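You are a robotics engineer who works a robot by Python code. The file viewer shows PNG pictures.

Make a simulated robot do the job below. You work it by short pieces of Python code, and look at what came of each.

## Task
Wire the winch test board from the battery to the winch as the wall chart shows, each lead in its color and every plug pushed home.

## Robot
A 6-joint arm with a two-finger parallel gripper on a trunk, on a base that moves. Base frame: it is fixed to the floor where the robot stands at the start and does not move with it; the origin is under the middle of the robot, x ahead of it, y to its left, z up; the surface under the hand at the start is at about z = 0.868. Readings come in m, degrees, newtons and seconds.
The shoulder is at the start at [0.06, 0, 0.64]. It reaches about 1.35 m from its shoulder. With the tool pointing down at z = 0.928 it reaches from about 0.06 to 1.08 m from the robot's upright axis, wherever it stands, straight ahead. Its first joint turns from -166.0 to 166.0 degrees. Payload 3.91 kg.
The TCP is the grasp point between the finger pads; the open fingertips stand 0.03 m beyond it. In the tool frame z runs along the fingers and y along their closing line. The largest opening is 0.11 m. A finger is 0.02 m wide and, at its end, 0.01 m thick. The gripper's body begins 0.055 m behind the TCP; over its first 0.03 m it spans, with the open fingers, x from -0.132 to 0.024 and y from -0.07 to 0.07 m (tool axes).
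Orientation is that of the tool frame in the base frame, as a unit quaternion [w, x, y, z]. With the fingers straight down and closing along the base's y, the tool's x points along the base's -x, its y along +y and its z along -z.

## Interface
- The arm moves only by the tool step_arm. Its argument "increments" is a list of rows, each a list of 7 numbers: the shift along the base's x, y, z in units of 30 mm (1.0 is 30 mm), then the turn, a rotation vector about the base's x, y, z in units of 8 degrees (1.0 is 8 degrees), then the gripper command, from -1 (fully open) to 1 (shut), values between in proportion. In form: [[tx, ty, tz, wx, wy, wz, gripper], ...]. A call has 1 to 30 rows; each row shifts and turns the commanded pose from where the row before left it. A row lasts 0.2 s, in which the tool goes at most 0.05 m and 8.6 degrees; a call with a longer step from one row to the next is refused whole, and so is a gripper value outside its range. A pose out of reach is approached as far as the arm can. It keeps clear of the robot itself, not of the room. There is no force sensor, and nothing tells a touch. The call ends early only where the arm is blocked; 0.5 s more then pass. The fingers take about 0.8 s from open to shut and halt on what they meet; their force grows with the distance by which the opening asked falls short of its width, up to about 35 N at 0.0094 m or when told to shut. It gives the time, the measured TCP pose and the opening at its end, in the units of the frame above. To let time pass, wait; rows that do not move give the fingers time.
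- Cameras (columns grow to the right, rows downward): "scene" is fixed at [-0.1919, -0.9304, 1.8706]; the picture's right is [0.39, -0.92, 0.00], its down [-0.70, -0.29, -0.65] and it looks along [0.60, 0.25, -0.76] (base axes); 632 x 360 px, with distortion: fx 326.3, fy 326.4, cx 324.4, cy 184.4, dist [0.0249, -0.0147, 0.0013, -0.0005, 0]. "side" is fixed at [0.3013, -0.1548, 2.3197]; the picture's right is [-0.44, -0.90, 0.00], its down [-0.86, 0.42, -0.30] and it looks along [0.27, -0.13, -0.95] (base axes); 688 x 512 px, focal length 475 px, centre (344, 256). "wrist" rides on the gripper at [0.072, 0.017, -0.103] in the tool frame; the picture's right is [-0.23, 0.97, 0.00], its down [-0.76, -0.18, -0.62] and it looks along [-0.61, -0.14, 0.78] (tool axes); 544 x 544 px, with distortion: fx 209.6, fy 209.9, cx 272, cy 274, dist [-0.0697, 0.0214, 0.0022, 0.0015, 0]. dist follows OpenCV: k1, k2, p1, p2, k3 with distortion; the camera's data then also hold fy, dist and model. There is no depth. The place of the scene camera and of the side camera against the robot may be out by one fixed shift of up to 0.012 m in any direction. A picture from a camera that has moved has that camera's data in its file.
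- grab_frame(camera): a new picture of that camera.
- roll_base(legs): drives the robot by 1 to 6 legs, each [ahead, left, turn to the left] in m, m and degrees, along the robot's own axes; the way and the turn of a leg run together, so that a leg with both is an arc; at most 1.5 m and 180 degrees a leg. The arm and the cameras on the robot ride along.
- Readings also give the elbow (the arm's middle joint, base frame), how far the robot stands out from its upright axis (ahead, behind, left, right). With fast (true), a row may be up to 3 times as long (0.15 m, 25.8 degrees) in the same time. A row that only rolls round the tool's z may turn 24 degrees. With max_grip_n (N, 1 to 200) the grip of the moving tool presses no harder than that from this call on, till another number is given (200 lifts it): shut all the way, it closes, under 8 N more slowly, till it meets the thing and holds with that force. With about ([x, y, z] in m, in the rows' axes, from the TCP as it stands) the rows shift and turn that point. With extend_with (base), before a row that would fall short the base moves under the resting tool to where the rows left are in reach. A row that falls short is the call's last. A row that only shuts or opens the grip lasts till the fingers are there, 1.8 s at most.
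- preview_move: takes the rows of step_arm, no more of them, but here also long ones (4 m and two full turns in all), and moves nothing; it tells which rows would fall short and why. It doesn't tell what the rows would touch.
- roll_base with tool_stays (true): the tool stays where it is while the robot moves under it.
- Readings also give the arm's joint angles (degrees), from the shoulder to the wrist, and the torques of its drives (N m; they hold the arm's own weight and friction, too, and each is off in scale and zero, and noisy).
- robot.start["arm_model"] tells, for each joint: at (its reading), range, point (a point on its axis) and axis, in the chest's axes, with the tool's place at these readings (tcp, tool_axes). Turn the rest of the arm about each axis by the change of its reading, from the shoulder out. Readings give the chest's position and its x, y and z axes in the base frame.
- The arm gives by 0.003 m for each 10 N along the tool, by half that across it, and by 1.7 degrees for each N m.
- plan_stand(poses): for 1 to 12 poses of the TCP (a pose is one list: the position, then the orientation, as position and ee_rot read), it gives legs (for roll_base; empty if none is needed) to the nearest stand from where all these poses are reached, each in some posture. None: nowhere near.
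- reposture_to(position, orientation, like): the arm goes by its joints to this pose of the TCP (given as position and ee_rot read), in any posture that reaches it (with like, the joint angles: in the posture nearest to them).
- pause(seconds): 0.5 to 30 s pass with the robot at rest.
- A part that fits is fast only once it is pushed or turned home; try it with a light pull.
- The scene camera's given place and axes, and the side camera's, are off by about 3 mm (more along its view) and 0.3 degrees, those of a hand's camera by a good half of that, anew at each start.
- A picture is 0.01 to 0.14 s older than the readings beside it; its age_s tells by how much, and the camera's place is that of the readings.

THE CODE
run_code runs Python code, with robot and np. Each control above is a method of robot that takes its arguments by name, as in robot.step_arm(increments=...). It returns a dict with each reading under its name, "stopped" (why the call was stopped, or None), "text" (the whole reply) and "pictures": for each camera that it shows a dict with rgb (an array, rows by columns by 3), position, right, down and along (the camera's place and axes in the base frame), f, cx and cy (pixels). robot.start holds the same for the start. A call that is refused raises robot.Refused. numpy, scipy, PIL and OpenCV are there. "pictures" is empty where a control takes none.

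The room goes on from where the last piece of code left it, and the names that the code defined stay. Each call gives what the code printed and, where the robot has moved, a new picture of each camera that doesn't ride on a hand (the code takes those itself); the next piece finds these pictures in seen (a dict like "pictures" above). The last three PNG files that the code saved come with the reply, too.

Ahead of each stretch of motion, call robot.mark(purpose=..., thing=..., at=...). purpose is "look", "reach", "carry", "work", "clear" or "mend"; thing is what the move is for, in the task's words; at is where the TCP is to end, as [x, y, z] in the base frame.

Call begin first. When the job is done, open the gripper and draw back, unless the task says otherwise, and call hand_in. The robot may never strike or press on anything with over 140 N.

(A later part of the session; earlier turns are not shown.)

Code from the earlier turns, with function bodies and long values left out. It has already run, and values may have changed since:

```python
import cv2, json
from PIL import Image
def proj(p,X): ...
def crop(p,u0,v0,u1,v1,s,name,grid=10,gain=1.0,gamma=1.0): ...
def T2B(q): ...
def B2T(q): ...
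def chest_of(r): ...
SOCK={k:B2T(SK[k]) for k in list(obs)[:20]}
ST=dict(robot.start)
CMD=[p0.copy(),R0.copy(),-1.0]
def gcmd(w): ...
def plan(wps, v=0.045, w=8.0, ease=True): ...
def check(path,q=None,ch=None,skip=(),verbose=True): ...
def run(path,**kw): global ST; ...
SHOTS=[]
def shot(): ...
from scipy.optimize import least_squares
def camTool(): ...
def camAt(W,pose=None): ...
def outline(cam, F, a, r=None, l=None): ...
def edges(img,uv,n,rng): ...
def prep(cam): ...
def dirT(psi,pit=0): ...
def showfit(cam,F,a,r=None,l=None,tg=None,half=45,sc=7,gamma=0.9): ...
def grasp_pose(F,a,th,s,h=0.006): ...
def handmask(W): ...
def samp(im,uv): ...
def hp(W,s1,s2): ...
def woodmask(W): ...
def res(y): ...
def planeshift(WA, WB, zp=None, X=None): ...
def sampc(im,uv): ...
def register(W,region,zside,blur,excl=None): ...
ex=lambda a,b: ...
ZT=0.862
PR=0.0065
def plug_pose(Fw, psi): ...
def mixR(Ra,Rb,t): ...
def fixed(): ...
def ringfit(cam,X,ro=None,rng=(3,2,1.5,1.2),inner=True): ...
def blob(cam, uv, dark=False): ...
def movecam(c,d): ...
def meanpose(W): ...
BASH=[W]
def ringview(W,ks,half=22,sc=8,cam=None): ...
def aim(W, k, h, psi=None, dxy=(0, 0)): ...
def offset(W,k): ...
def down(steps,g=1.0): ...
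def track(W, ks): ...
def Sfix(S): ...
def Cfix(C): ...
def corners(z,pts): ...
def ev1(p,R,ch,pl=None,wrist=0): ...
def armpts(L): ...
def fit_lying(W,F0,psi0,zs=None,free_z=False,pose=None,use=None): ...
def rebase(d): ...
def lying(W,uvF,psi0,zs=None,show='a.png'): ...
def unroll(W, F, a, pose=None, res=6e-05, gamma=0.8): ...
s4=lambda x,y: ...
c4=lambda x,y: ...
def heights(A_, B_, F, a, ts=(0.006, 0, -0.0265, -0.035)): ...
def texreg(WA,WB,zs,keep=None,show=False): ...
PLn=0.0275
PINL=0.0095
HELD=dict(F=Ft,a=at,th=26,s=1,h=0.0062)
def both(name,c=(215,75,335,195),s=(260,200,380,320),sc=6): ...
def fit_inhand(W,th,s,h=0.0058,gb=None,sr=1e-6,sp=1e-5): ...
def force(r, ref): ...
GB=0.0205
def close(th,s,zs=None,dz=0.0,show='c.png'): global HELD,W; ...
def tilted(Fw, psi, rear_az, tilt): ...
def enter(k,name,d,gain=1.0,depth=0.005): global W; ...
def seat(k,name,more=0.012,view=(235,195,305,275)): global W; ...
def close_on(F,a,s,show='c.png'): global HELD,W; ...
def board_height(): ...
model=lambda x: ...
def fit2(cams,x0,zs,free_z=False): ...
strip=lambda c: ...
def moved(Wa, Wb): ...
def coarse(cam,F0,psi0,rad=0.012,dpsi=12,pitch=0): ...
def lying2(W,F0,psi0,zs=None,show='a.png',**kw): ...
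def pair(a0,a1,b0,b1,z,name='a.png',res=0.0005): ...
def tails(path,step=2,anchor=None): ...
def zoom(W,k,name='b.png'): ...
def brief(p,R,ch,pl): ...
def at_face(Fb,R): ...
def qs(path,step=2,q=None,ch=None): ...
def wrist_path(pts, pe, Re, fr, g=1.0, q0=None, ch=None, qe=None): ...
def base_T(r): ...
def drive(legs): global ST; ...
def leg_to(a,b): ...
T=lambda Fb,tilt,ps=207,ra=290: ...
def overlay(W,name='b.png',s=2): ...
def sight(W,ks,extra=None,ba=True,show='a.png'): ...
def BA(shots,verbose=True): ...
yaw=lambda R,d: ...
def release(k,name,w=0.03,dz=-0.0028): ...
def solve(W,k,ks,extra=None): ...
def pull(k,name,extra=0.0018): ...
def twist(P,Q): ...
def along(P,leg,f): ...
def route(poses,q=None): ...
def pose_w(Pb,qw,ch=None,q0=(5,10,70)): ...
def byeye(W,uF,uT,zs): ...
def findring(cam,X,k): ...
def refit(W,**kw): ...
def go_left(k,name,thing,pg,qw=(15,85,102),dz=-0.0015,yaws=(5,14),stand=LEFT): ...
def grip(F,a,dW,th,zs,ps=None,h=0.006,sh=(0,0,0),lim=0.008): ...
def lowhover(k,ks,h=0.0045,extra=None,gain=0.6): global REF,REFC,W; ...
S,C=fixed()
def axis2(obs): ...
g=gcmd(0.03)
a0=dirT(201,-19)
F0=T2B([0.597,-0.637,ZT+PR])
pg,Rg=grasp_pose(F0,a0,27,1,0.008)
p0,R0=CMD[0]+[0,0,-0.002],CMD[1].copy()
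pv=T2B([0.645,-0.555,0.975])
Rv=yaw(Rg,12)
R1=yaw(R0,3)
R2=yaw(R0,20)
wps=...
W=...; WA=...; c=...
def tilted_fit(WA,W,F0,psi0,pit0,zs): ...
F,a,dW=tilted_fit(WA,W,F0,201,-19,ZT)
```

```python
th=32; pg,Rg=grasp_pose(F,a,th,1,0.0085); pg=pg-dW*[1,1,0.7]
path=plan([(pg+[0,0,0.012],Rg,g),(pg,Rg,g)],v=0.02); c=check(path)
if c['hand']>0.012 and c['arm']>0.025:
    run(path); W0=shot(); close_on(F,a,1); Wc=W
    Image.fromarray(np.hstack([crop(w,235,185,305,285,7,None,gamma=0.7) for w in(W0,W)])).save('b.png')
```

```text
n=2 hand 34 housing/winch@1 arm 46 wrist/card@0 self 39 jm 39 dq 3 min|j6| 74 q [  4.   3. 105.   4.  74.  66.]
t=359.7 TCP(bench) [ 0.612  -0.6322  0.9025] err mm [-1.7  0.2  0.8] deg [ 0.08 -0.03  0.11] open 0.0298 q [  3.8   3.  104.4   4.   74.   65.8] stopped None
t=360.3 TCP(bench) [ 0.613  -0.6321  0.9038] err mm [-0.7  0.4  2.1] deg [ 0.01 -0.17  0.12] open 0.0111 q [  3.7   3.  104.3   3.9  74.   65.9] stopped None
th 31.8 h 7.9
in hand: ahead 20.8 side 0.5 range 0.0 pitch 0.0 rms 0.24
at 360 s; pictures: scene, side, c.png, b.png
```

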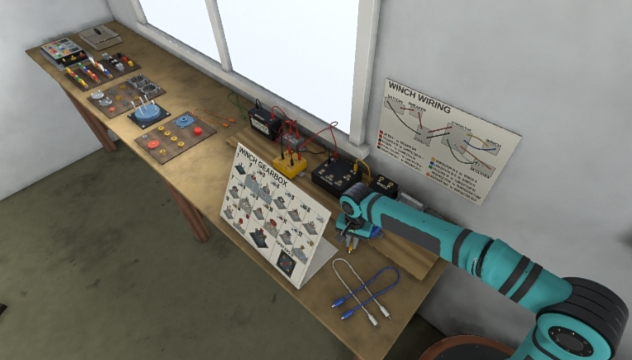

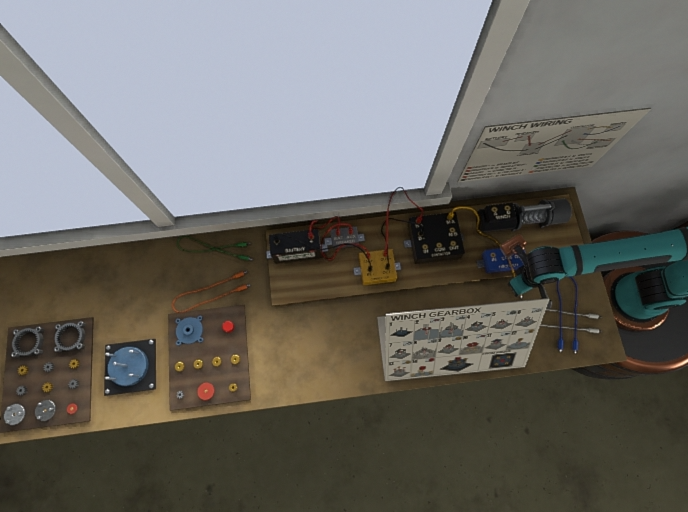

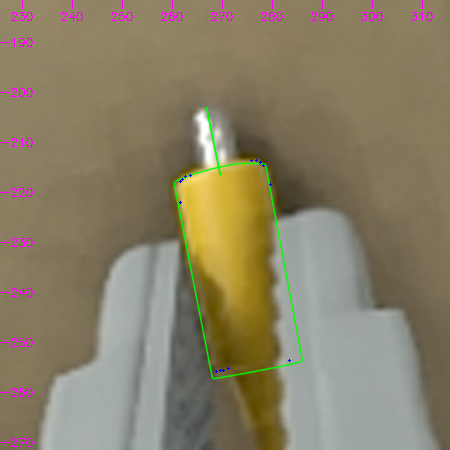

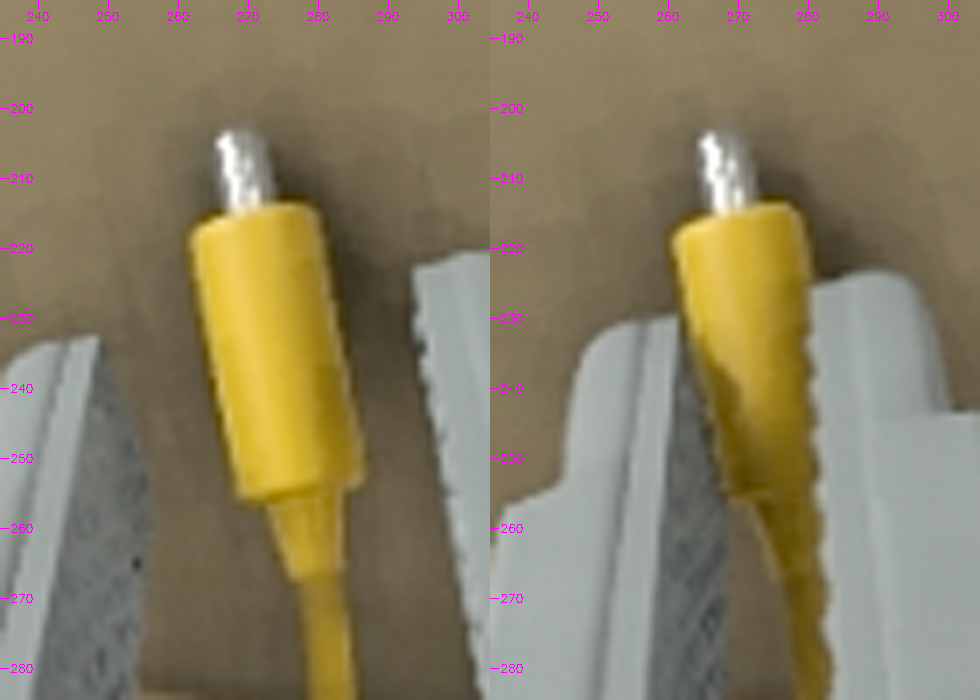

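```python
k='wA'; psi=208; p0,R0=CMD[0].copy(),CMD[1].copy()
p3,R3=plug_pose(T2B(SOCK[k]+[0,0,0.036]),psi); print(ev1(*plug_pose(T2B(SOCK[k]),psi),chest_of(ST)))
p2,R2=tilted(T2B([0.835,-0.545,1.17]),psi+8,80,20)
Ra,Rb=mixR(R0,R2,0.1),mixR(R0,R2,0.6); Rd=mixR(R2,R3,0.55)
wps=[(p0+T2B([0.003,0.0,0.05]),Ra,1.),(at_face([0.70,-0.595,1.10],Rb),Rb,1.),(p2,R2,1.),(at_face([0.846,-0.563,1.08],Rd),Rd,1.),(p3,R3,1.)]
path=plan(wps,v=0.032,w=6.5); c=check(path); tails(path,3,'MA')
if c and c['hand']>0.015 and c['arm']>0.025 and c['self']>0.007 and c['jm']>8:
    robot.mark(purpose='carry',thing='yellow lead, plug to winch A',at=[float(v) for v in p3]); run(path)
    W=shot(); moved(Wc,W); d=solve(W,k,['wA','wB','MB','kOUT']); overlay(W)
    S,C=both('a.png',c=(320,110,430,230),s=(420,170,560,290),sc=6)
```

```text
hand=32 fing/wbox | q=[  8  -1 107 -62  52  87] arm=94 wrist/card self=44
n=20 hand 24 cam/card@4 arm 30 wrist/card@1 self 35 jm 28 dq 9 min|j6| 53 q [  8.  -1. 104. -60.  53.  82.]
[ 0.598 -0.638  0.883] tail az 21 el 29 | hand az 25 el 87 dist 0.295
[ 0.619 -0.633  0.971] tail az 27 el 39 | hand az 191 el 82 dist 0.273
[ 0.662 -0.613  1.053] tail az 35 el 49 | hand az 196 el 72 dist 0.258
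[ 0.727 -0.584  1.12 ] tail az 47 el 60 | hand az 200 el 60 dist 0.251
[ 0.811 -0.553  1.161] tail az 66 el 67 | hand az 202 el 50 dist 0.251
[ 0.844 -0.555  1.116] tail az 79 el 77 | hand az 206 el 40 dist 0.211
[ 0.847 -0.574  1.029] tail az 76 el 88 | hand az 208 el 33 dist 0.159
[ 0.846 -0.577  1.016] tail az 84 el 90 | hand az 208 el 32 dist 0.154
t=364.9 TCP(bench) [ 0.8267 -0.5866  1.0483] err mm [0.4 1.4 0.1] deg [ 0.12 -0.13 -0.11] open 0.0111 q [  8.5  -1.5 104.3 -60.   53.3  82.6] stopped None
shift in hand [1.8 0.1 1.1] rms 0.16 opening 0.0111 0.0111
wA [ 0.3 -0.1] r 7.3 e 0.06 f 0.94; wB [ 0.6 -0.1] r 7.4 e 0.15 f 0.94; MB [-0.4  0.2] r 7.3 e 0.07 f 1.00; 
rms 0.63 mount [ 0.5 -1.4  1.1] [ 0.17 -0.12 -0.09] scale 0.0021
shot 127 d [-0.4 -0.4  0.2] [ 0.01  0.01 -0.01] {'wA': (0.0, 0.0), 'wB': (-0.0, -0.0), 'MB': (0.0, 0.0)}
in hand: ahead 22.9 side 0.6 range 0.0 pitch 0.0 rms 0.16
pin tip - socket (mm) [-0.7  0.1 25. ] toward hand 0.5 sideways -0.4 axis [0.1 0.1]
sigma [0.5 0.2 0.2] pose-cmd [-0.7  0.1  0.5]
at 365 s; pictures: scene, side, c.png, b.png, a.png
```

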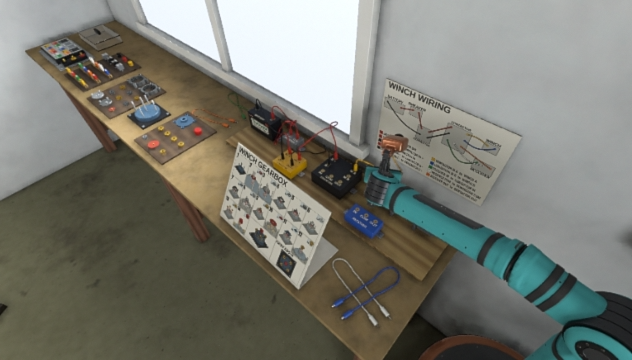

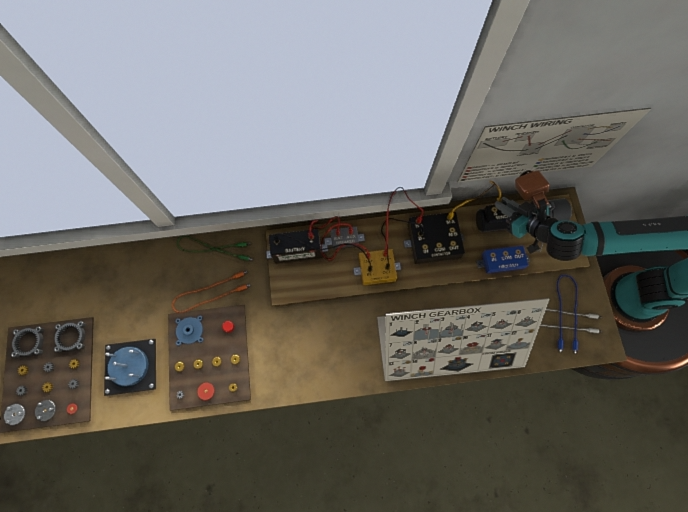

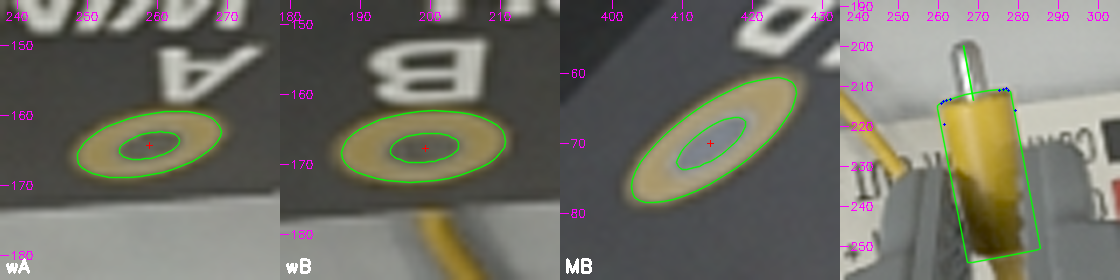

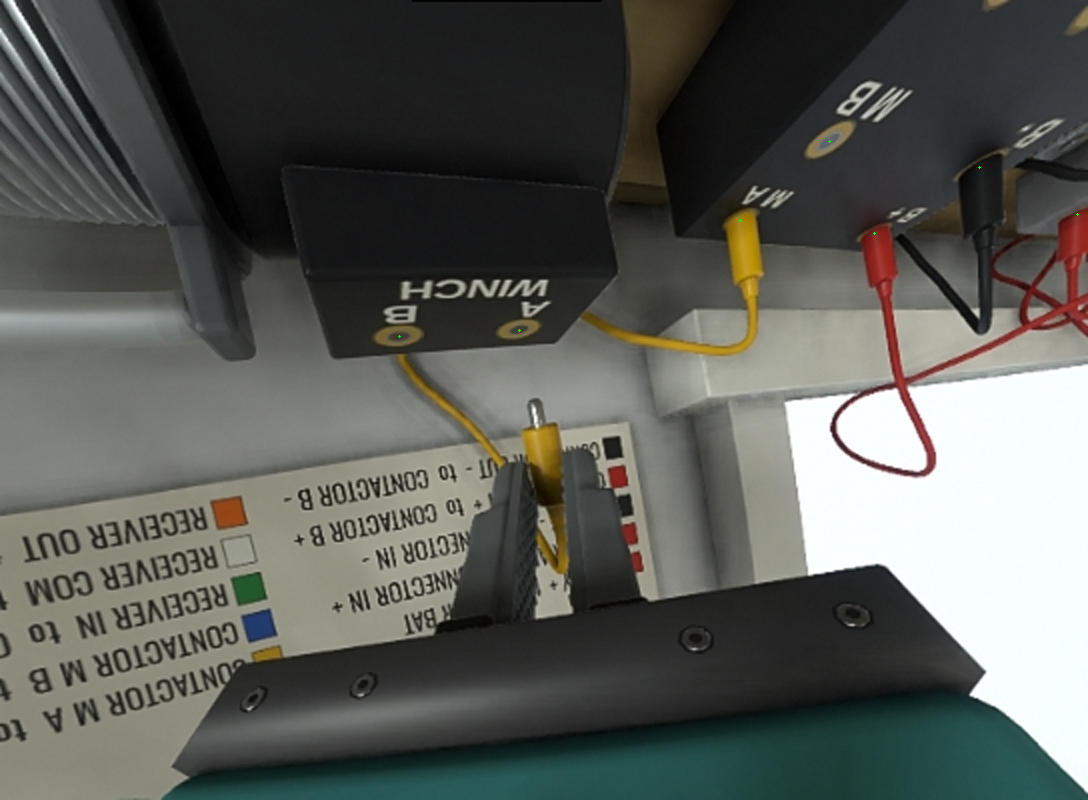

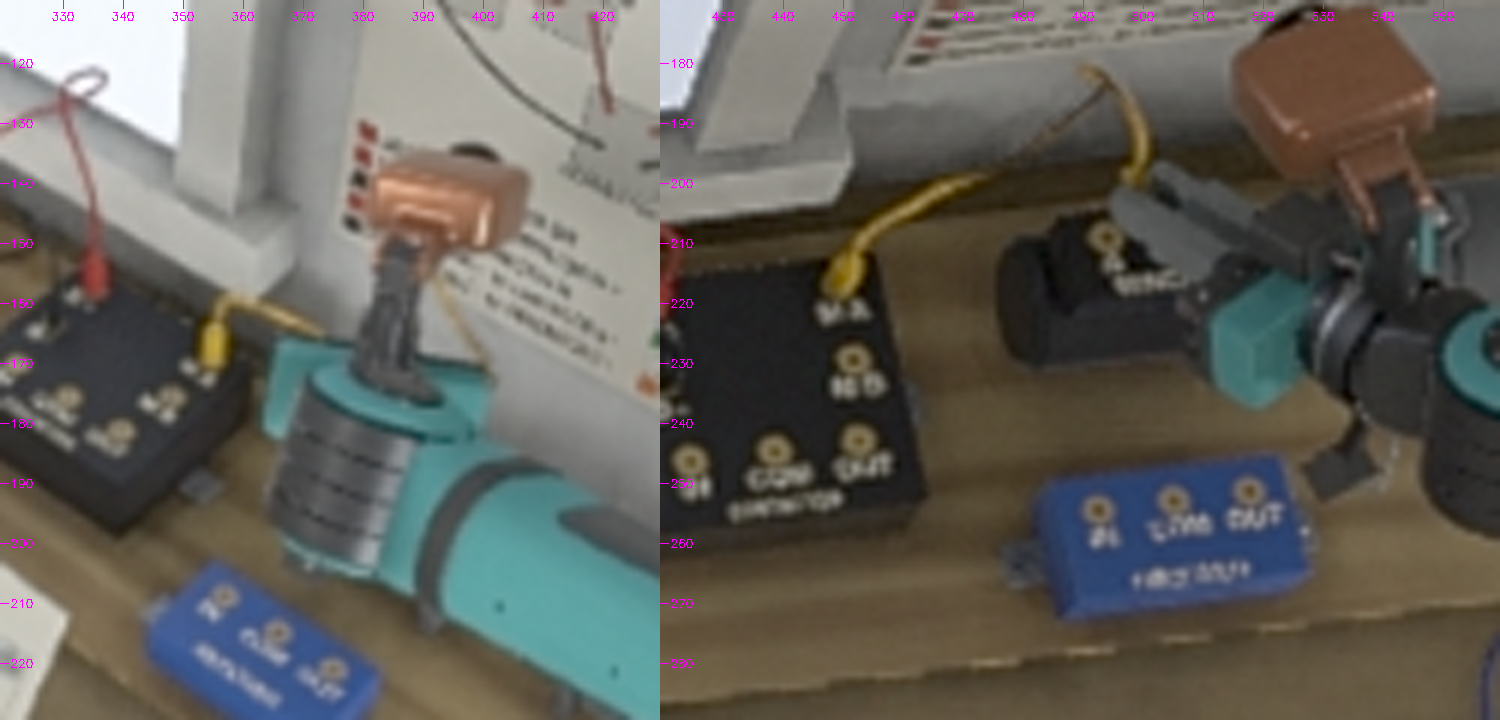

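```python
import inspect,time
print(HELD)
Image.fromarray(np.hstack([crop(w,225,185,325,300,6,None,gamma=0.7) for w in (Wc,W)])).save('a.png')
Image.fromarray(W['rgb']).save('b.png') if 'rgb' in W else print(W.keys())
```

```text
{'th': np.float64(31.78672580018805), 's': 1, 'h': np.float64(0.007885988034767866), 'a': array([0.85  , 0.    , 0.5268]), 'F': array([0.017 , 0.0002, 0.0374])}
at 365 s; pictures: a.png, b.png
```

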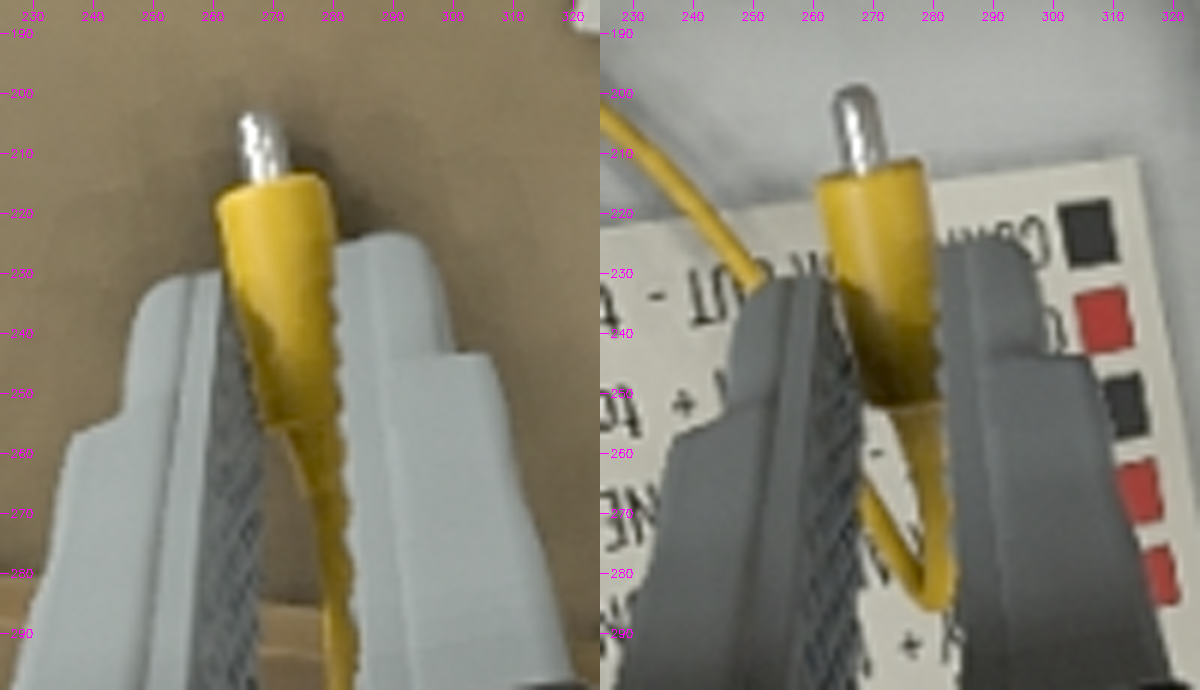

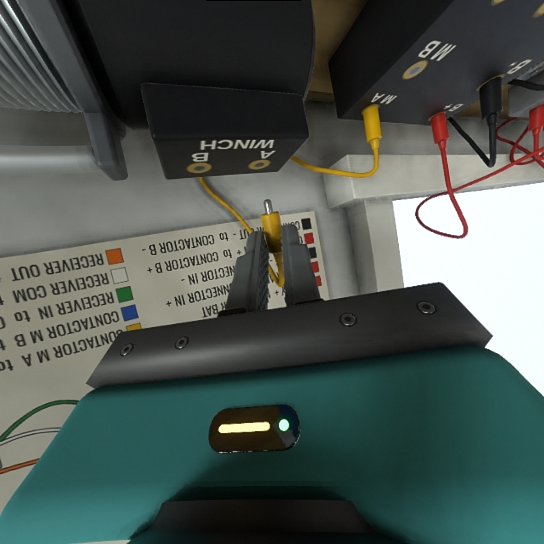

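```python
i0=[i for i,w in enumerate(SHOTS) if w is Wc][0]; print(i0,len(SHOTS))
ims=[]
for w in SHOTS[i0:]:
    for kw in (dict(sr=1e-6,sp=0.3),dict(sr=0.003,sp=0.3)):
        (Ft,at),x,tg,rms,ct=fit_inhand(w,HELD['th'],1,h=HELD['h'],gb=0.022,**kw)
        print(np.round(x*[1e3,1e3,57.3,1e3,57.3,1e3],1),'rms %.2f'%rms,'open',w['open'],'tip',np.round((Ft+at*PINL)*1e3,1))
    ims.append(showfit(ct,Ft,at,tg=tg,half=35,sc=6,gamma=0.7))
Image.fromarray(np.hstack([ims[0],ims[-1]])).save('a.png')
print(PR,PLn,PINL,GB)
```

```text
126 128
[20.8  0.4 -0.   0.   2.6 -1. ] rms 0.22 open 0.0111 tip [22.5  0.4 42.5]
[21.2  0.2 -0.   1.8  3.  -0.6] rms 0.22 open 0.0111 tip [21.7  0.2 44.4]
[23.1  0.4  0.   0.   5.8 -1.1] rms 0.24 open 0.0111 tip [23.3  0.4 45.2]
[23.6  0.3  0.   2.9  3.  -0.3] rms 0.25 open 0.0111 tip [23.1  0.3 46.6]
0.0065 0.0275 0.0095 0.0205
at 365 s; pictures: a.png
```

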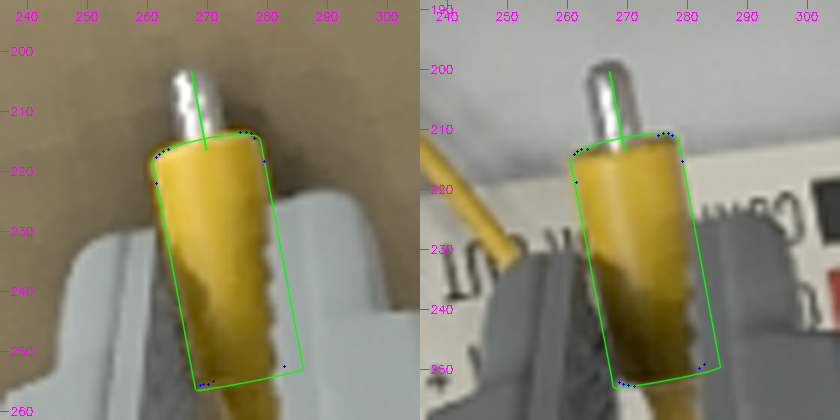

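```python
def chan(w,c,box=(250,192,295,262),sc=9):
    im=w['rgb'].astype(float); g={'b':im[...,2],'y':im@[.299,.587,.114],'rb':im[...,0]-im[...,2]+60}[c]
    g=g[box[1]:box[3],box[0]:box[2]]; g=(g-g.min())/(g.max()-g.min())*255
    return cv2.resize(g.astype(np.uint8),None,fx=sc,fy=sc,interpolation=cv2.INTER_CUBIC)
Image.fromarray(np.vstack([np.hstack([chan(w,c) for c in('b','y','rb')]) for w in (Wc,W)])).save('a.png')
print([ (i,w['open']) for i,w in enumerate(SHOTS)][-16:])
```

```text
[(112, 0.0111), (113, 0.0297), (114, 0.0112), (115, 0.0114), (116, 0.0114), (117, 0.0114), (118, 0.0114), (119, 0.0114), (120, 0.0114), (121, 0.0115), (122, 0.0114), (123, 0.0298), (124, 0.0298), (125, 0.0298), (126, 0.0111), (127, 0.0111)]
at 365 s; pictures: a.png
```

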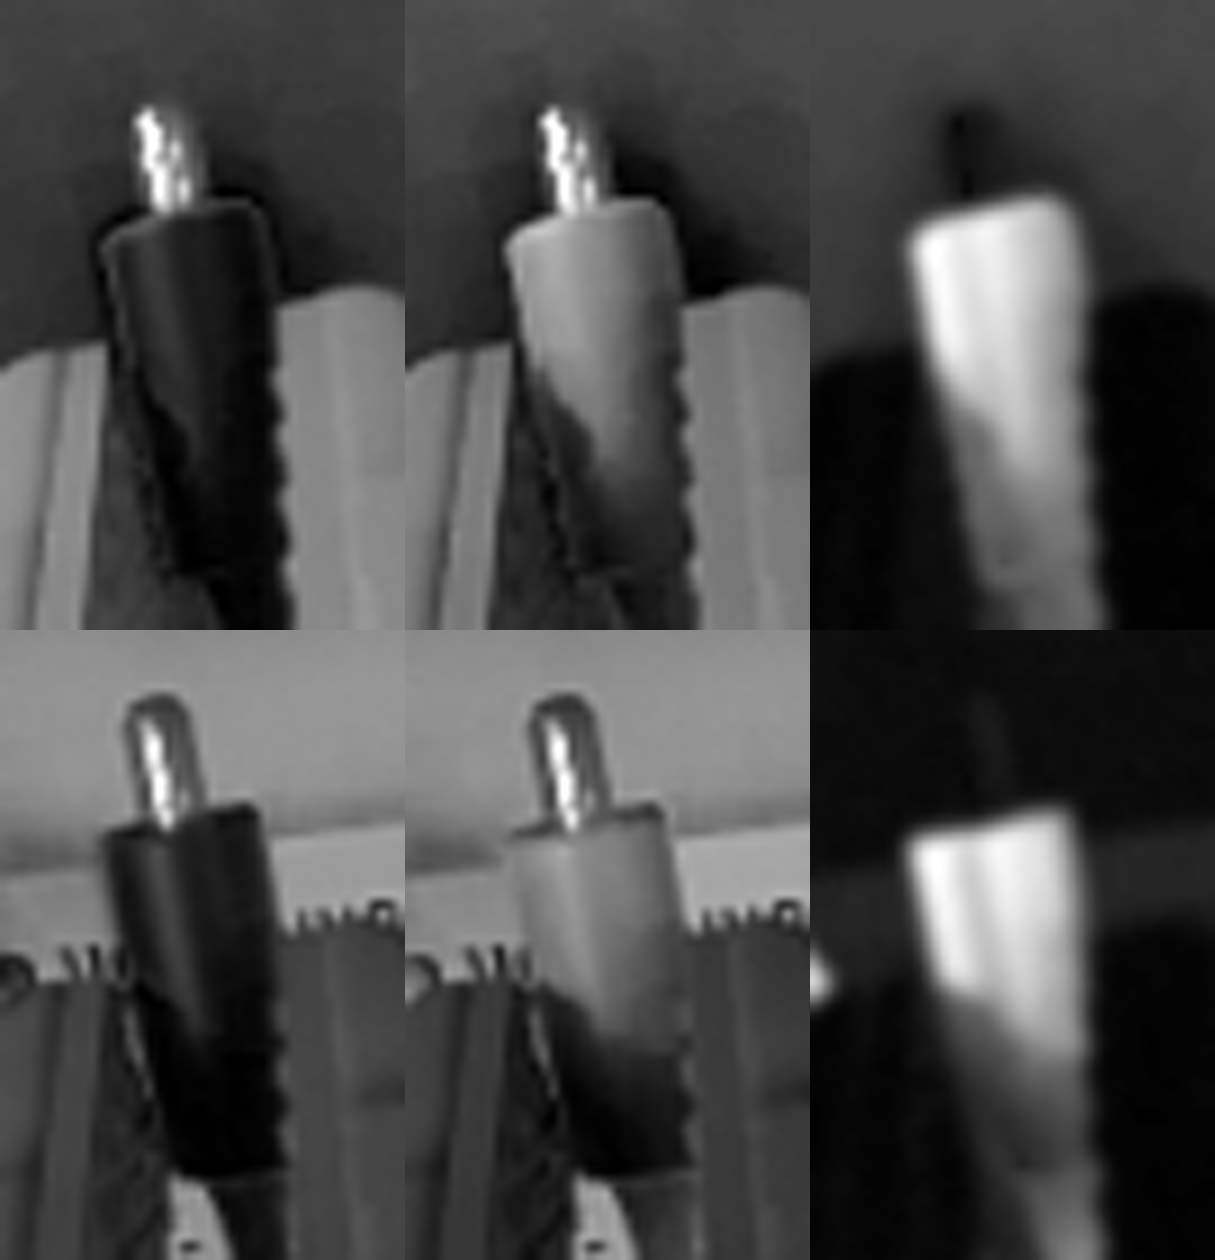

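```python
from scipy.ndimage import map_coordinates
ct0=camTool(); Cc=ct0['position']
def rect(w,sc=20,x0=-0.012,x1=0.012,y0=-0.024,y1=0.026,mid=np.array([0.0085,0.0002,0.031])):
    e3=mid-Cc; D=np.linalg.norm(e3); e3/=D; e1=np.array([0,1.,0]); e1-=e3*(e1@e3); e1/=np.linalg.norm(e1); e2=np.cross(e3,e1)
    xs=np.arange(x0,x1,0.001/sc); ys=np.arange(y0,y1,0.001/sc); X,Y=np.meshgrid(xs,ys)
    P_=mid+X[...,None]*e1+Y[...,None]*e2; uv=proj(ct0,P_.reshape(-1,3)).reshape(X.shape+(2,))
    im=np.stack([map_coordinates(w['rgb'][...,c].astype(float),[uv[...,1],uv[...,0]],order=3) for c in range(3)],-1)
    return im,xs,ys,(mid,e1,e2,e3,D)
def grid_on(im,xs,ys,g=0.7):
    o=(255*np.clip(im/255,0,1)**g).astype(np.uint8).copy()
    for t in range(-24,27,2):
        i=int((t*1e-3-ys[0])/(ys[1]-ys[0])); cv2.line(o,(0,i),(12,i),(255,0,255),1); cv2.putText(o,str(t),(14,i+4),0,0.4,(255,0,255),1)
    for t in range(-12,13,2):
        j=int((t*1e-3-xs[0])/(xs[1]-xs[0])); cv2.line(o,(j,0),(j,12),(255,0,255),1); cv2.putText(o,str(t),(j-6,24),0,0.4,(255,0,255),1)
    return o
print([i for i,w in enumerate(SHOTS) if any(w is b for b in BASH)])
ims=[]
for w in (SHOTS[115],Wc,W):
    im,xs,ys,fr=rect(w); ims.append(grid_on(im,xs,ys))
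Image.fromarray(np.hstack(ims)).save('a.png'); print(fr)
```

```text
[6, 7, 8, 13, 21, 22, 30, 31, 38, 47, 48, 58, 59, 65, 66, 76, 77, 78, 84, 88, 89, 100, 101, 102, 108, 109, 117, 118, 119, 127]
(array([0.0085, 0.0002, 0.031 ]), array([-0.0451,  0.9946,  0.0935]), array([-0.9009,  0.    , -0.4341]), array([-0.4317, -0.1038,  0.896 ]), np.float64(0.14827432477647817))
at 365 s; pictures: a.png
```

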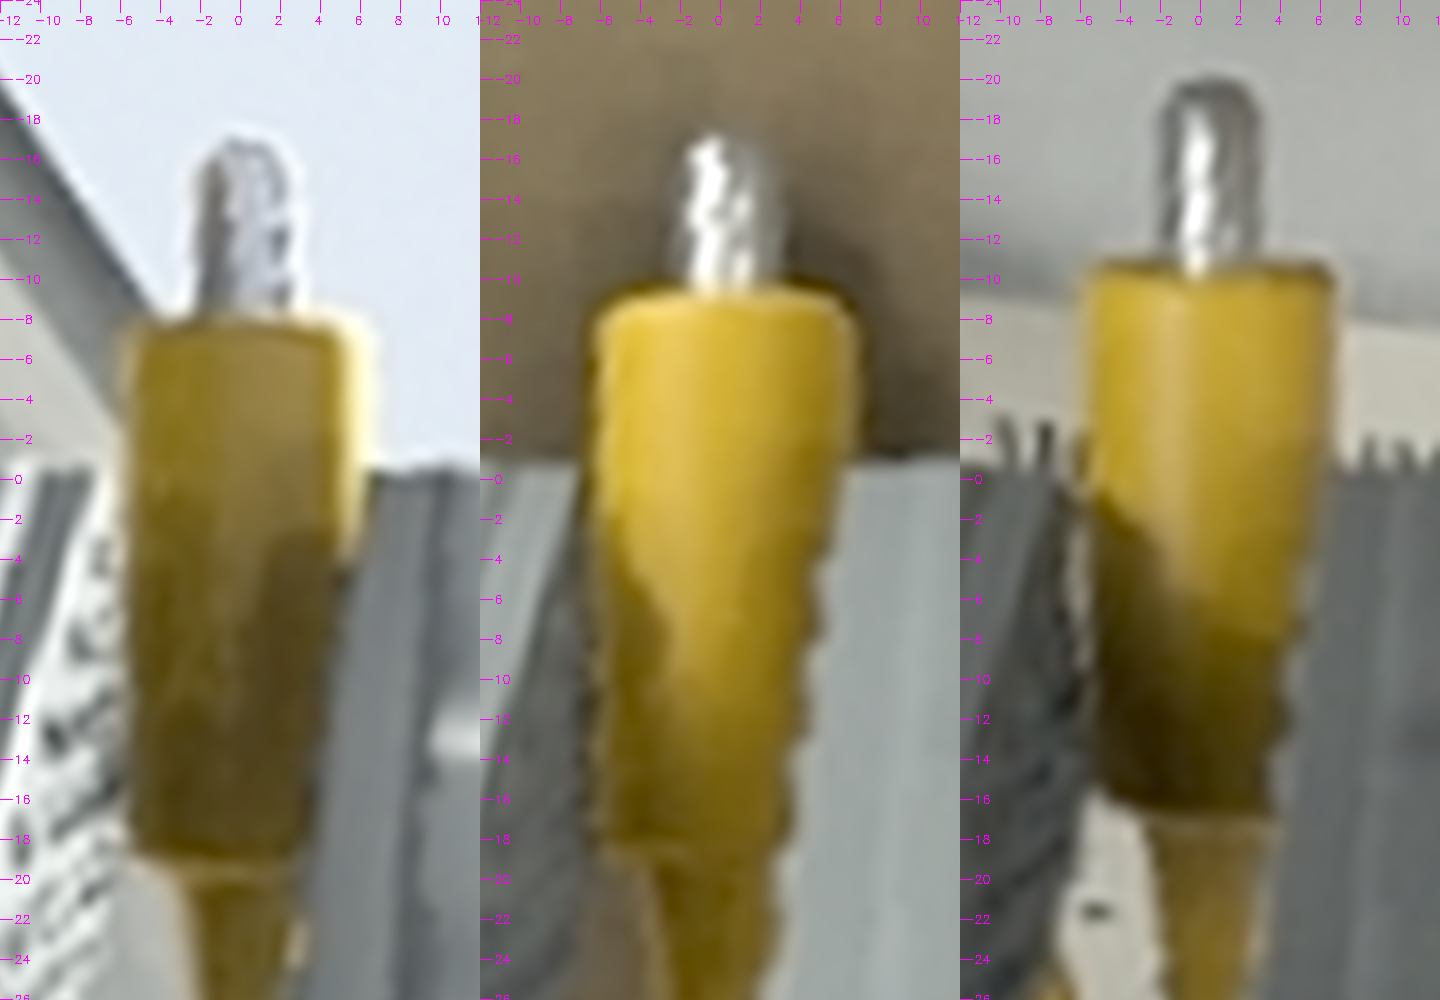

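```python
def set_held(th,tip):
    t=np.radians(th); a=np.array([np.cos(t),0,np.sin(t)]); F=np.array([tip[0],0.0002,tip[1]])-a*PINL; dn=np.array([-np.sin(t),0,np.cos(t)])
    HELD.update(th=th,a=a,F=F,h=float((np.array([-0.01,0,0.03])-F)@dn))
H0=dict(HELD)
for th in (20,22,24,26):
    set_held(th,(0.0257,0.0417)); print(th,'h',HELD['h']); offset(W,k)
    for ps in (208,215,222):
        pt,Rt=aim(W,k,PINL+0.0045,psi=ps); print(ps,end=' '); check(plan([(pt+[0,0,0.004],Rt,1.0),(pt-[0,0,0.017],Rt,1.)],v=0.012))
HELD.update(H0)
```

```text
20 h 0.0012157154535312401
pin tip - socket (mm) [-1.5 -0.3 24.8] toward hand 1.5 sideways -0.4 axis [-10.2  -5.4]
208 n=5 hand 21 fing/wbox@4 arm 87 wrist/winch@4 self 40 jm 35 dq 9 min|j6| 53 q [  6.  -1. 112. -80.  53. 102.]
215 n=5 hand 21 fing/wbox@4 arm 80 wrist/winch@4 self 43 jm 32 dq 10 min|j6| 45 q [  8.  -3. 115. -83.  45. 101.]
222 n=6 hand 21 fing/wbox@5 arm 72 wrist/winch@5 self 45 jm 31 dq 9 min|j6| 36 q [ 10.  -5. 116. -85.  36.  99.]
22 h 0.0025254042865166418
pin tip - socket (mm) [-1.5 -0.3 24.8] toward hand 1.5 sideways -0.4 axis [-8.5 -4.5]
208 n=5 hand 23 fing/wbox@4 arm 88 wrist/card@0 self 41 jm 35 dq 8 min|j6| 52 q [  7.  -1. 112. -77.  52. 100.]
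215 n=5 hand 23 fing/wbox@4 arm 82 wrist/winch@4 self 44 jm 33 dq 8 min|j6| 44 q [  8.  -3. 114. -79.  44.  97.]
222 n=5 hand 23 fing/wbox@4 arm 75 wrist/winch@4 self 46 jm 32 dq 8 min|j6| 36 q [ 11.  -5. 115. -81.  36.  95.]
24 h 0.0038320163033876337
pin tip - socket (mm) [-1.5 -0.3 24.8] toward hand 1.5 sideways -0.4 axis [-6.7 -3.6]
208 n=5 hand 25 fing/wbox@4 arm 88 wrist/card@0 self 41 jm 36 dq 7 min|j6| 52 q [  7.  -1. 111. -74.  52.  97.]
215 n=5 hand 25 fing/wbox@4 arm 85 wrist/winch@4 self 45 jm 34 dq 7 min|j6| 44 q [  9.  -3. 113. -75.  44.  94.]
222 n=5 hand 25 fing/wbox@4 arm 79 wrist/winch@4 self 46 jm 33 dq 8 min|j6| 36 q [ 11.  -5. 114. -76.  36.  91.]
26 h 0.005133959598669809
pin tip - socket (mm) [-1.5 -0.3 24.8] toward hand 1.5 sideways -0.4 axis [-5.  -2.6]
208 n=5 hand 26 fing/wbox@4 arm 88 wrist/card@0 self 42 jm 37 dq 5 min|j6| 52 q [  8.  -1. 110. -71.  52.  94.]
215 n=5 hand 26 fing/wbox@4 arm 86 wrist/wbox@4 self 45 jm 35 dq 5 min|j6| 44 q [  9.  -3. 112. -72.  44.  91.]
222 n=5 hand 26 fing/wbox@4 arm 82 wrist/winch@4 self 46 jm 33 dq 8 min|j6| 36 q [ 11.  -4. 114. -72.  36.  87.]
at 365 s; pictures: none, as the robot has not moved
```

```python
set_held(21,(0.0257,0.0417))
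robot.mark(purpose='carry',thing='yellow plug to winch A',at=[float(v) for v in aim(W,k,PINL+0.005)[0]])
d=lowhover(k,['wA','wB','MB'],h=0.005,gain=1.0); zoom(W,k)
im,xs,ys,fr=rect(W,y0=-0.034,y1=0.022,sc=16); im0=rect(SHOTS[127],y0=-0.034,y1=0.022,sc=16)[0]
Image.fromarray(np.hstack([grid_on(im0,xs,ys),grid_on(im,xs,ys)])).save('a.png')
```

```text
n=4 hand 39 fing/wbox@2 arm 89 wrist/card@0 self 40 jm 36 dq 9 min|j6| 53 q [  7.  -1. 111. -78.  53.  99.]
t=365.9 TCP(bench) [ 0.8198 -0.5886  1.025 ] err mm [-1.2  2.6  1.5] deg [ 0.01 -0.06 -0.04] open 0.0111 q [  6.5  -1.6 110.3 -77.4  53.2  98.3] stopped None
wA [-0.   0.1] r 6.2 e 0.13 f 0.50; wB [-1.7 -1.6] r 7.7 e 0.10 f 0.69; MB [-1.7 -2.6] r 7.1 e 0.08 f 1.00; 
rms 0.62 mount [ 0.5 -1.4  1.2] [ 0.17 -0.12 -0.08] scale 0.0021
shot 128 d [-0.2  0.1  0.9] [ 0.12  0.02 -0.  ] {'wB': (-0.0, -0.0), 'MB': (0.1, 0.1)}
in hand: ahead 26.5 side 0.3 range 0.0 pitch -0.0 rms 0.23
pin tip - socket (mm) [-0.8  1.1  6.1] toward hand 0.2 sideways -1.3 axis [-0.1 -0. ]
sigma [0.6 0.2 0.1] pose-cmd [-1.5  1.3  2.2]
at 366 s; pictures: scene, side, c.png, b.png, a.png
```

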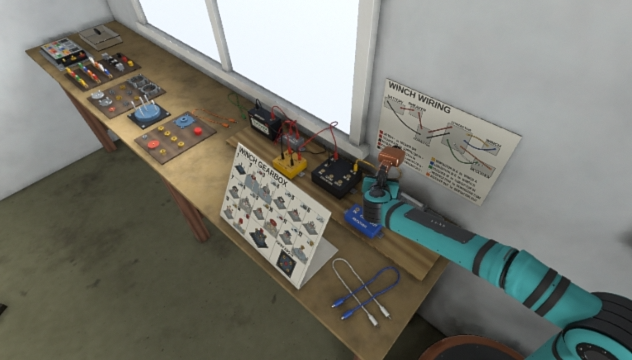

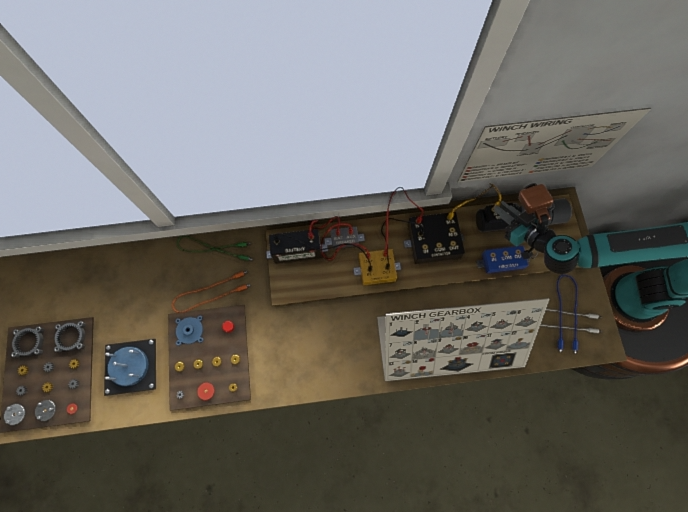

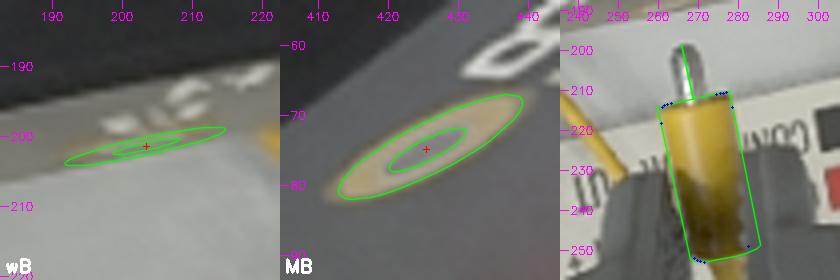

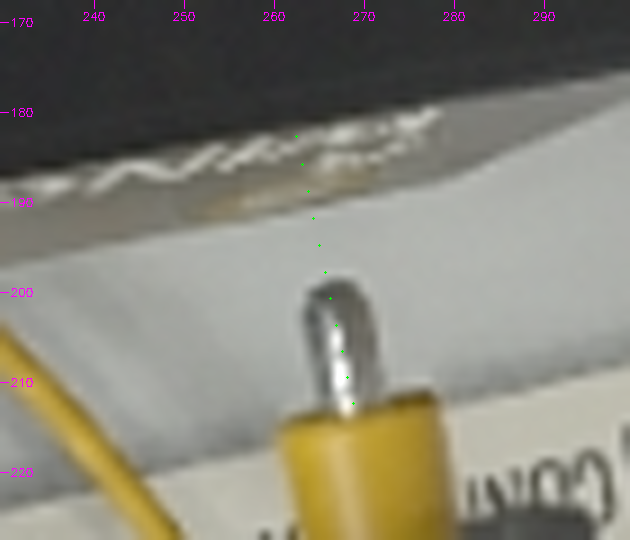

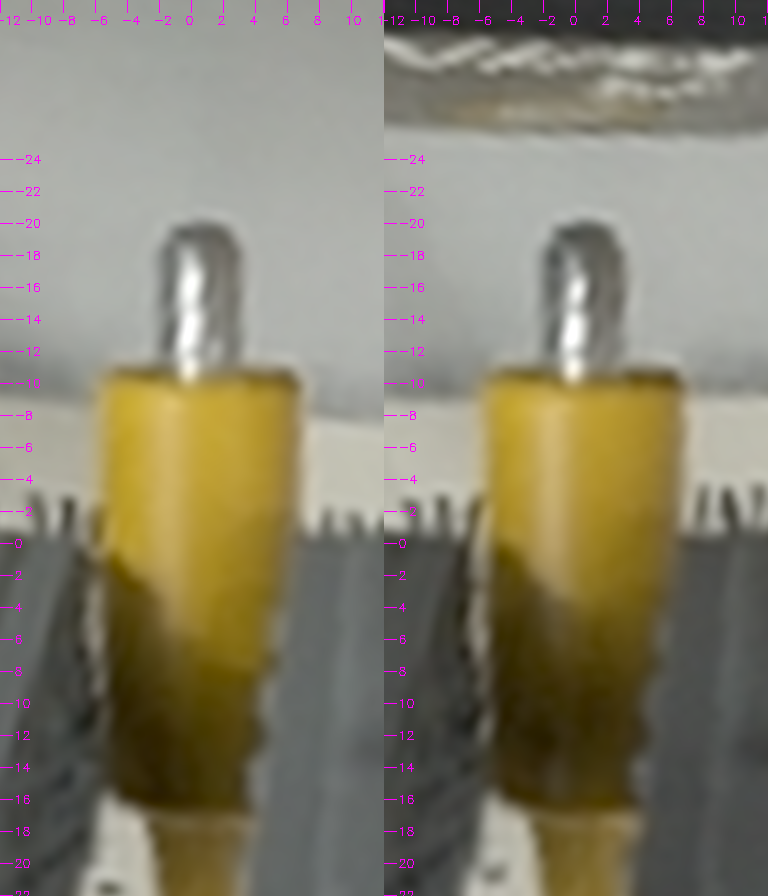

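```python
enter(k,'yellow plug in winch A',d,gain=1.0,depth=0.0035)
im,xs,ys,fr=rect(W,y0=-0.034,y1=0.022,sc=16); im0=rect(SHOTS[-2],y0=-0.034,y1=0.022,sc=16)[0]
Image.fromarray(np.hstack([grid_on(im0,xs,ys),grid_on(im,xs,ys)])).save('a.png')
```

```text
t=366.9 TCP(bench) [ 0.8209 -0.5921  1.017 ] err mm [-0.9  0.2  3. ] deg [ 0.16 -0.16  0.03] open 0.0111 q [  6.7  -1.5 111.3 -78.4  52.7  99.9] stopped None
force [5.6 4.3]
in hand: ahead 26.5 side 0.8 range 0.0 pitch 0.0 rms 0.30
at 367 s; pictures: scene, side, b.png, a.png
```

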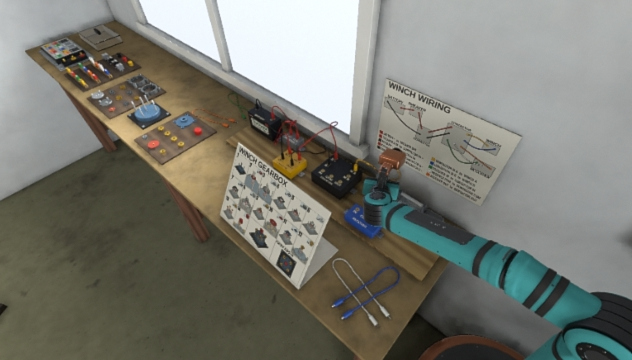

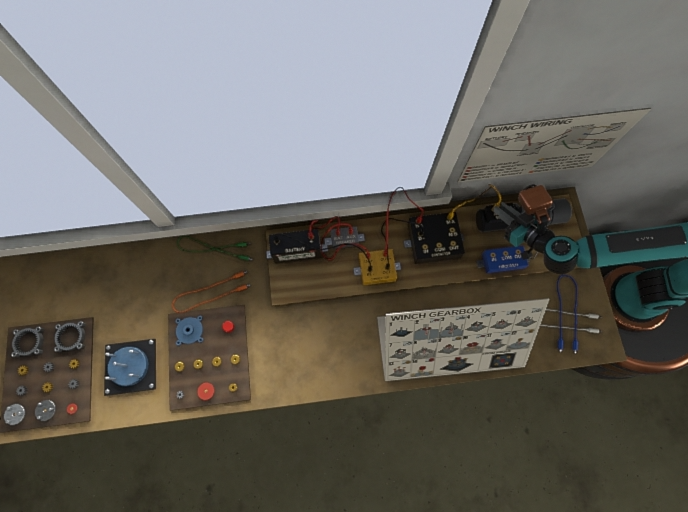

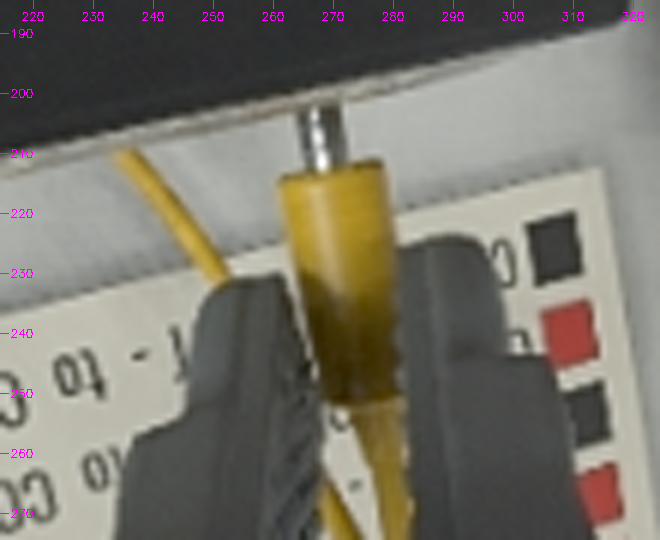

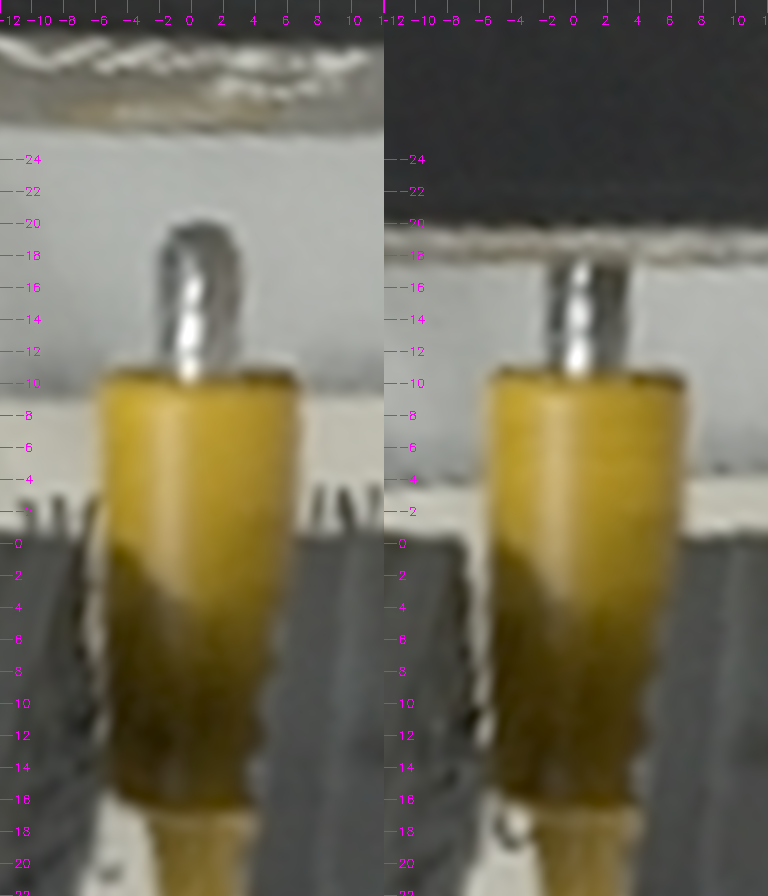

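```python
ok=seat(k,'yellow plug in winch A',more=0.0112); print(ok)
Image.fromarray(np.hstack([grid_on(rect(w,y0=-0.034,y1=0.022,sc=16)[0],xs,ys) for w in SHOTS[-3:]])).save('a.png')
```

```text
t=367.9 TCP(bench) [ 0.8209 -0.5926  1.0097] err mm [-0.9 -0.2  6.9] deg [ 0.68 -0.66  0.22] open 0.0112 q [  6.6  -1.4 112.3 -80.1  52.5 101.8] stopped None
press force [13.5 10.3] hand sank 7.3 mm
in hand: ahead 26.0 side 0.7 range 0.0 pitch -0.0 rms 0.34
t=368.5 TCP(bench) [ 0.8205 -0.5916  1.0094] err mm [-1.2  0.7 -0.6] deg [-0.03  0.03 -0.03] open 0.0112 q [  6.6  -1.4 111.8 -78.3  52.7 100.1] stopped None
pull force [-5.3 -0.2] hand rose -0.3 mm
True
at 369 s; pictures: scene, side, b.png, a.png
```

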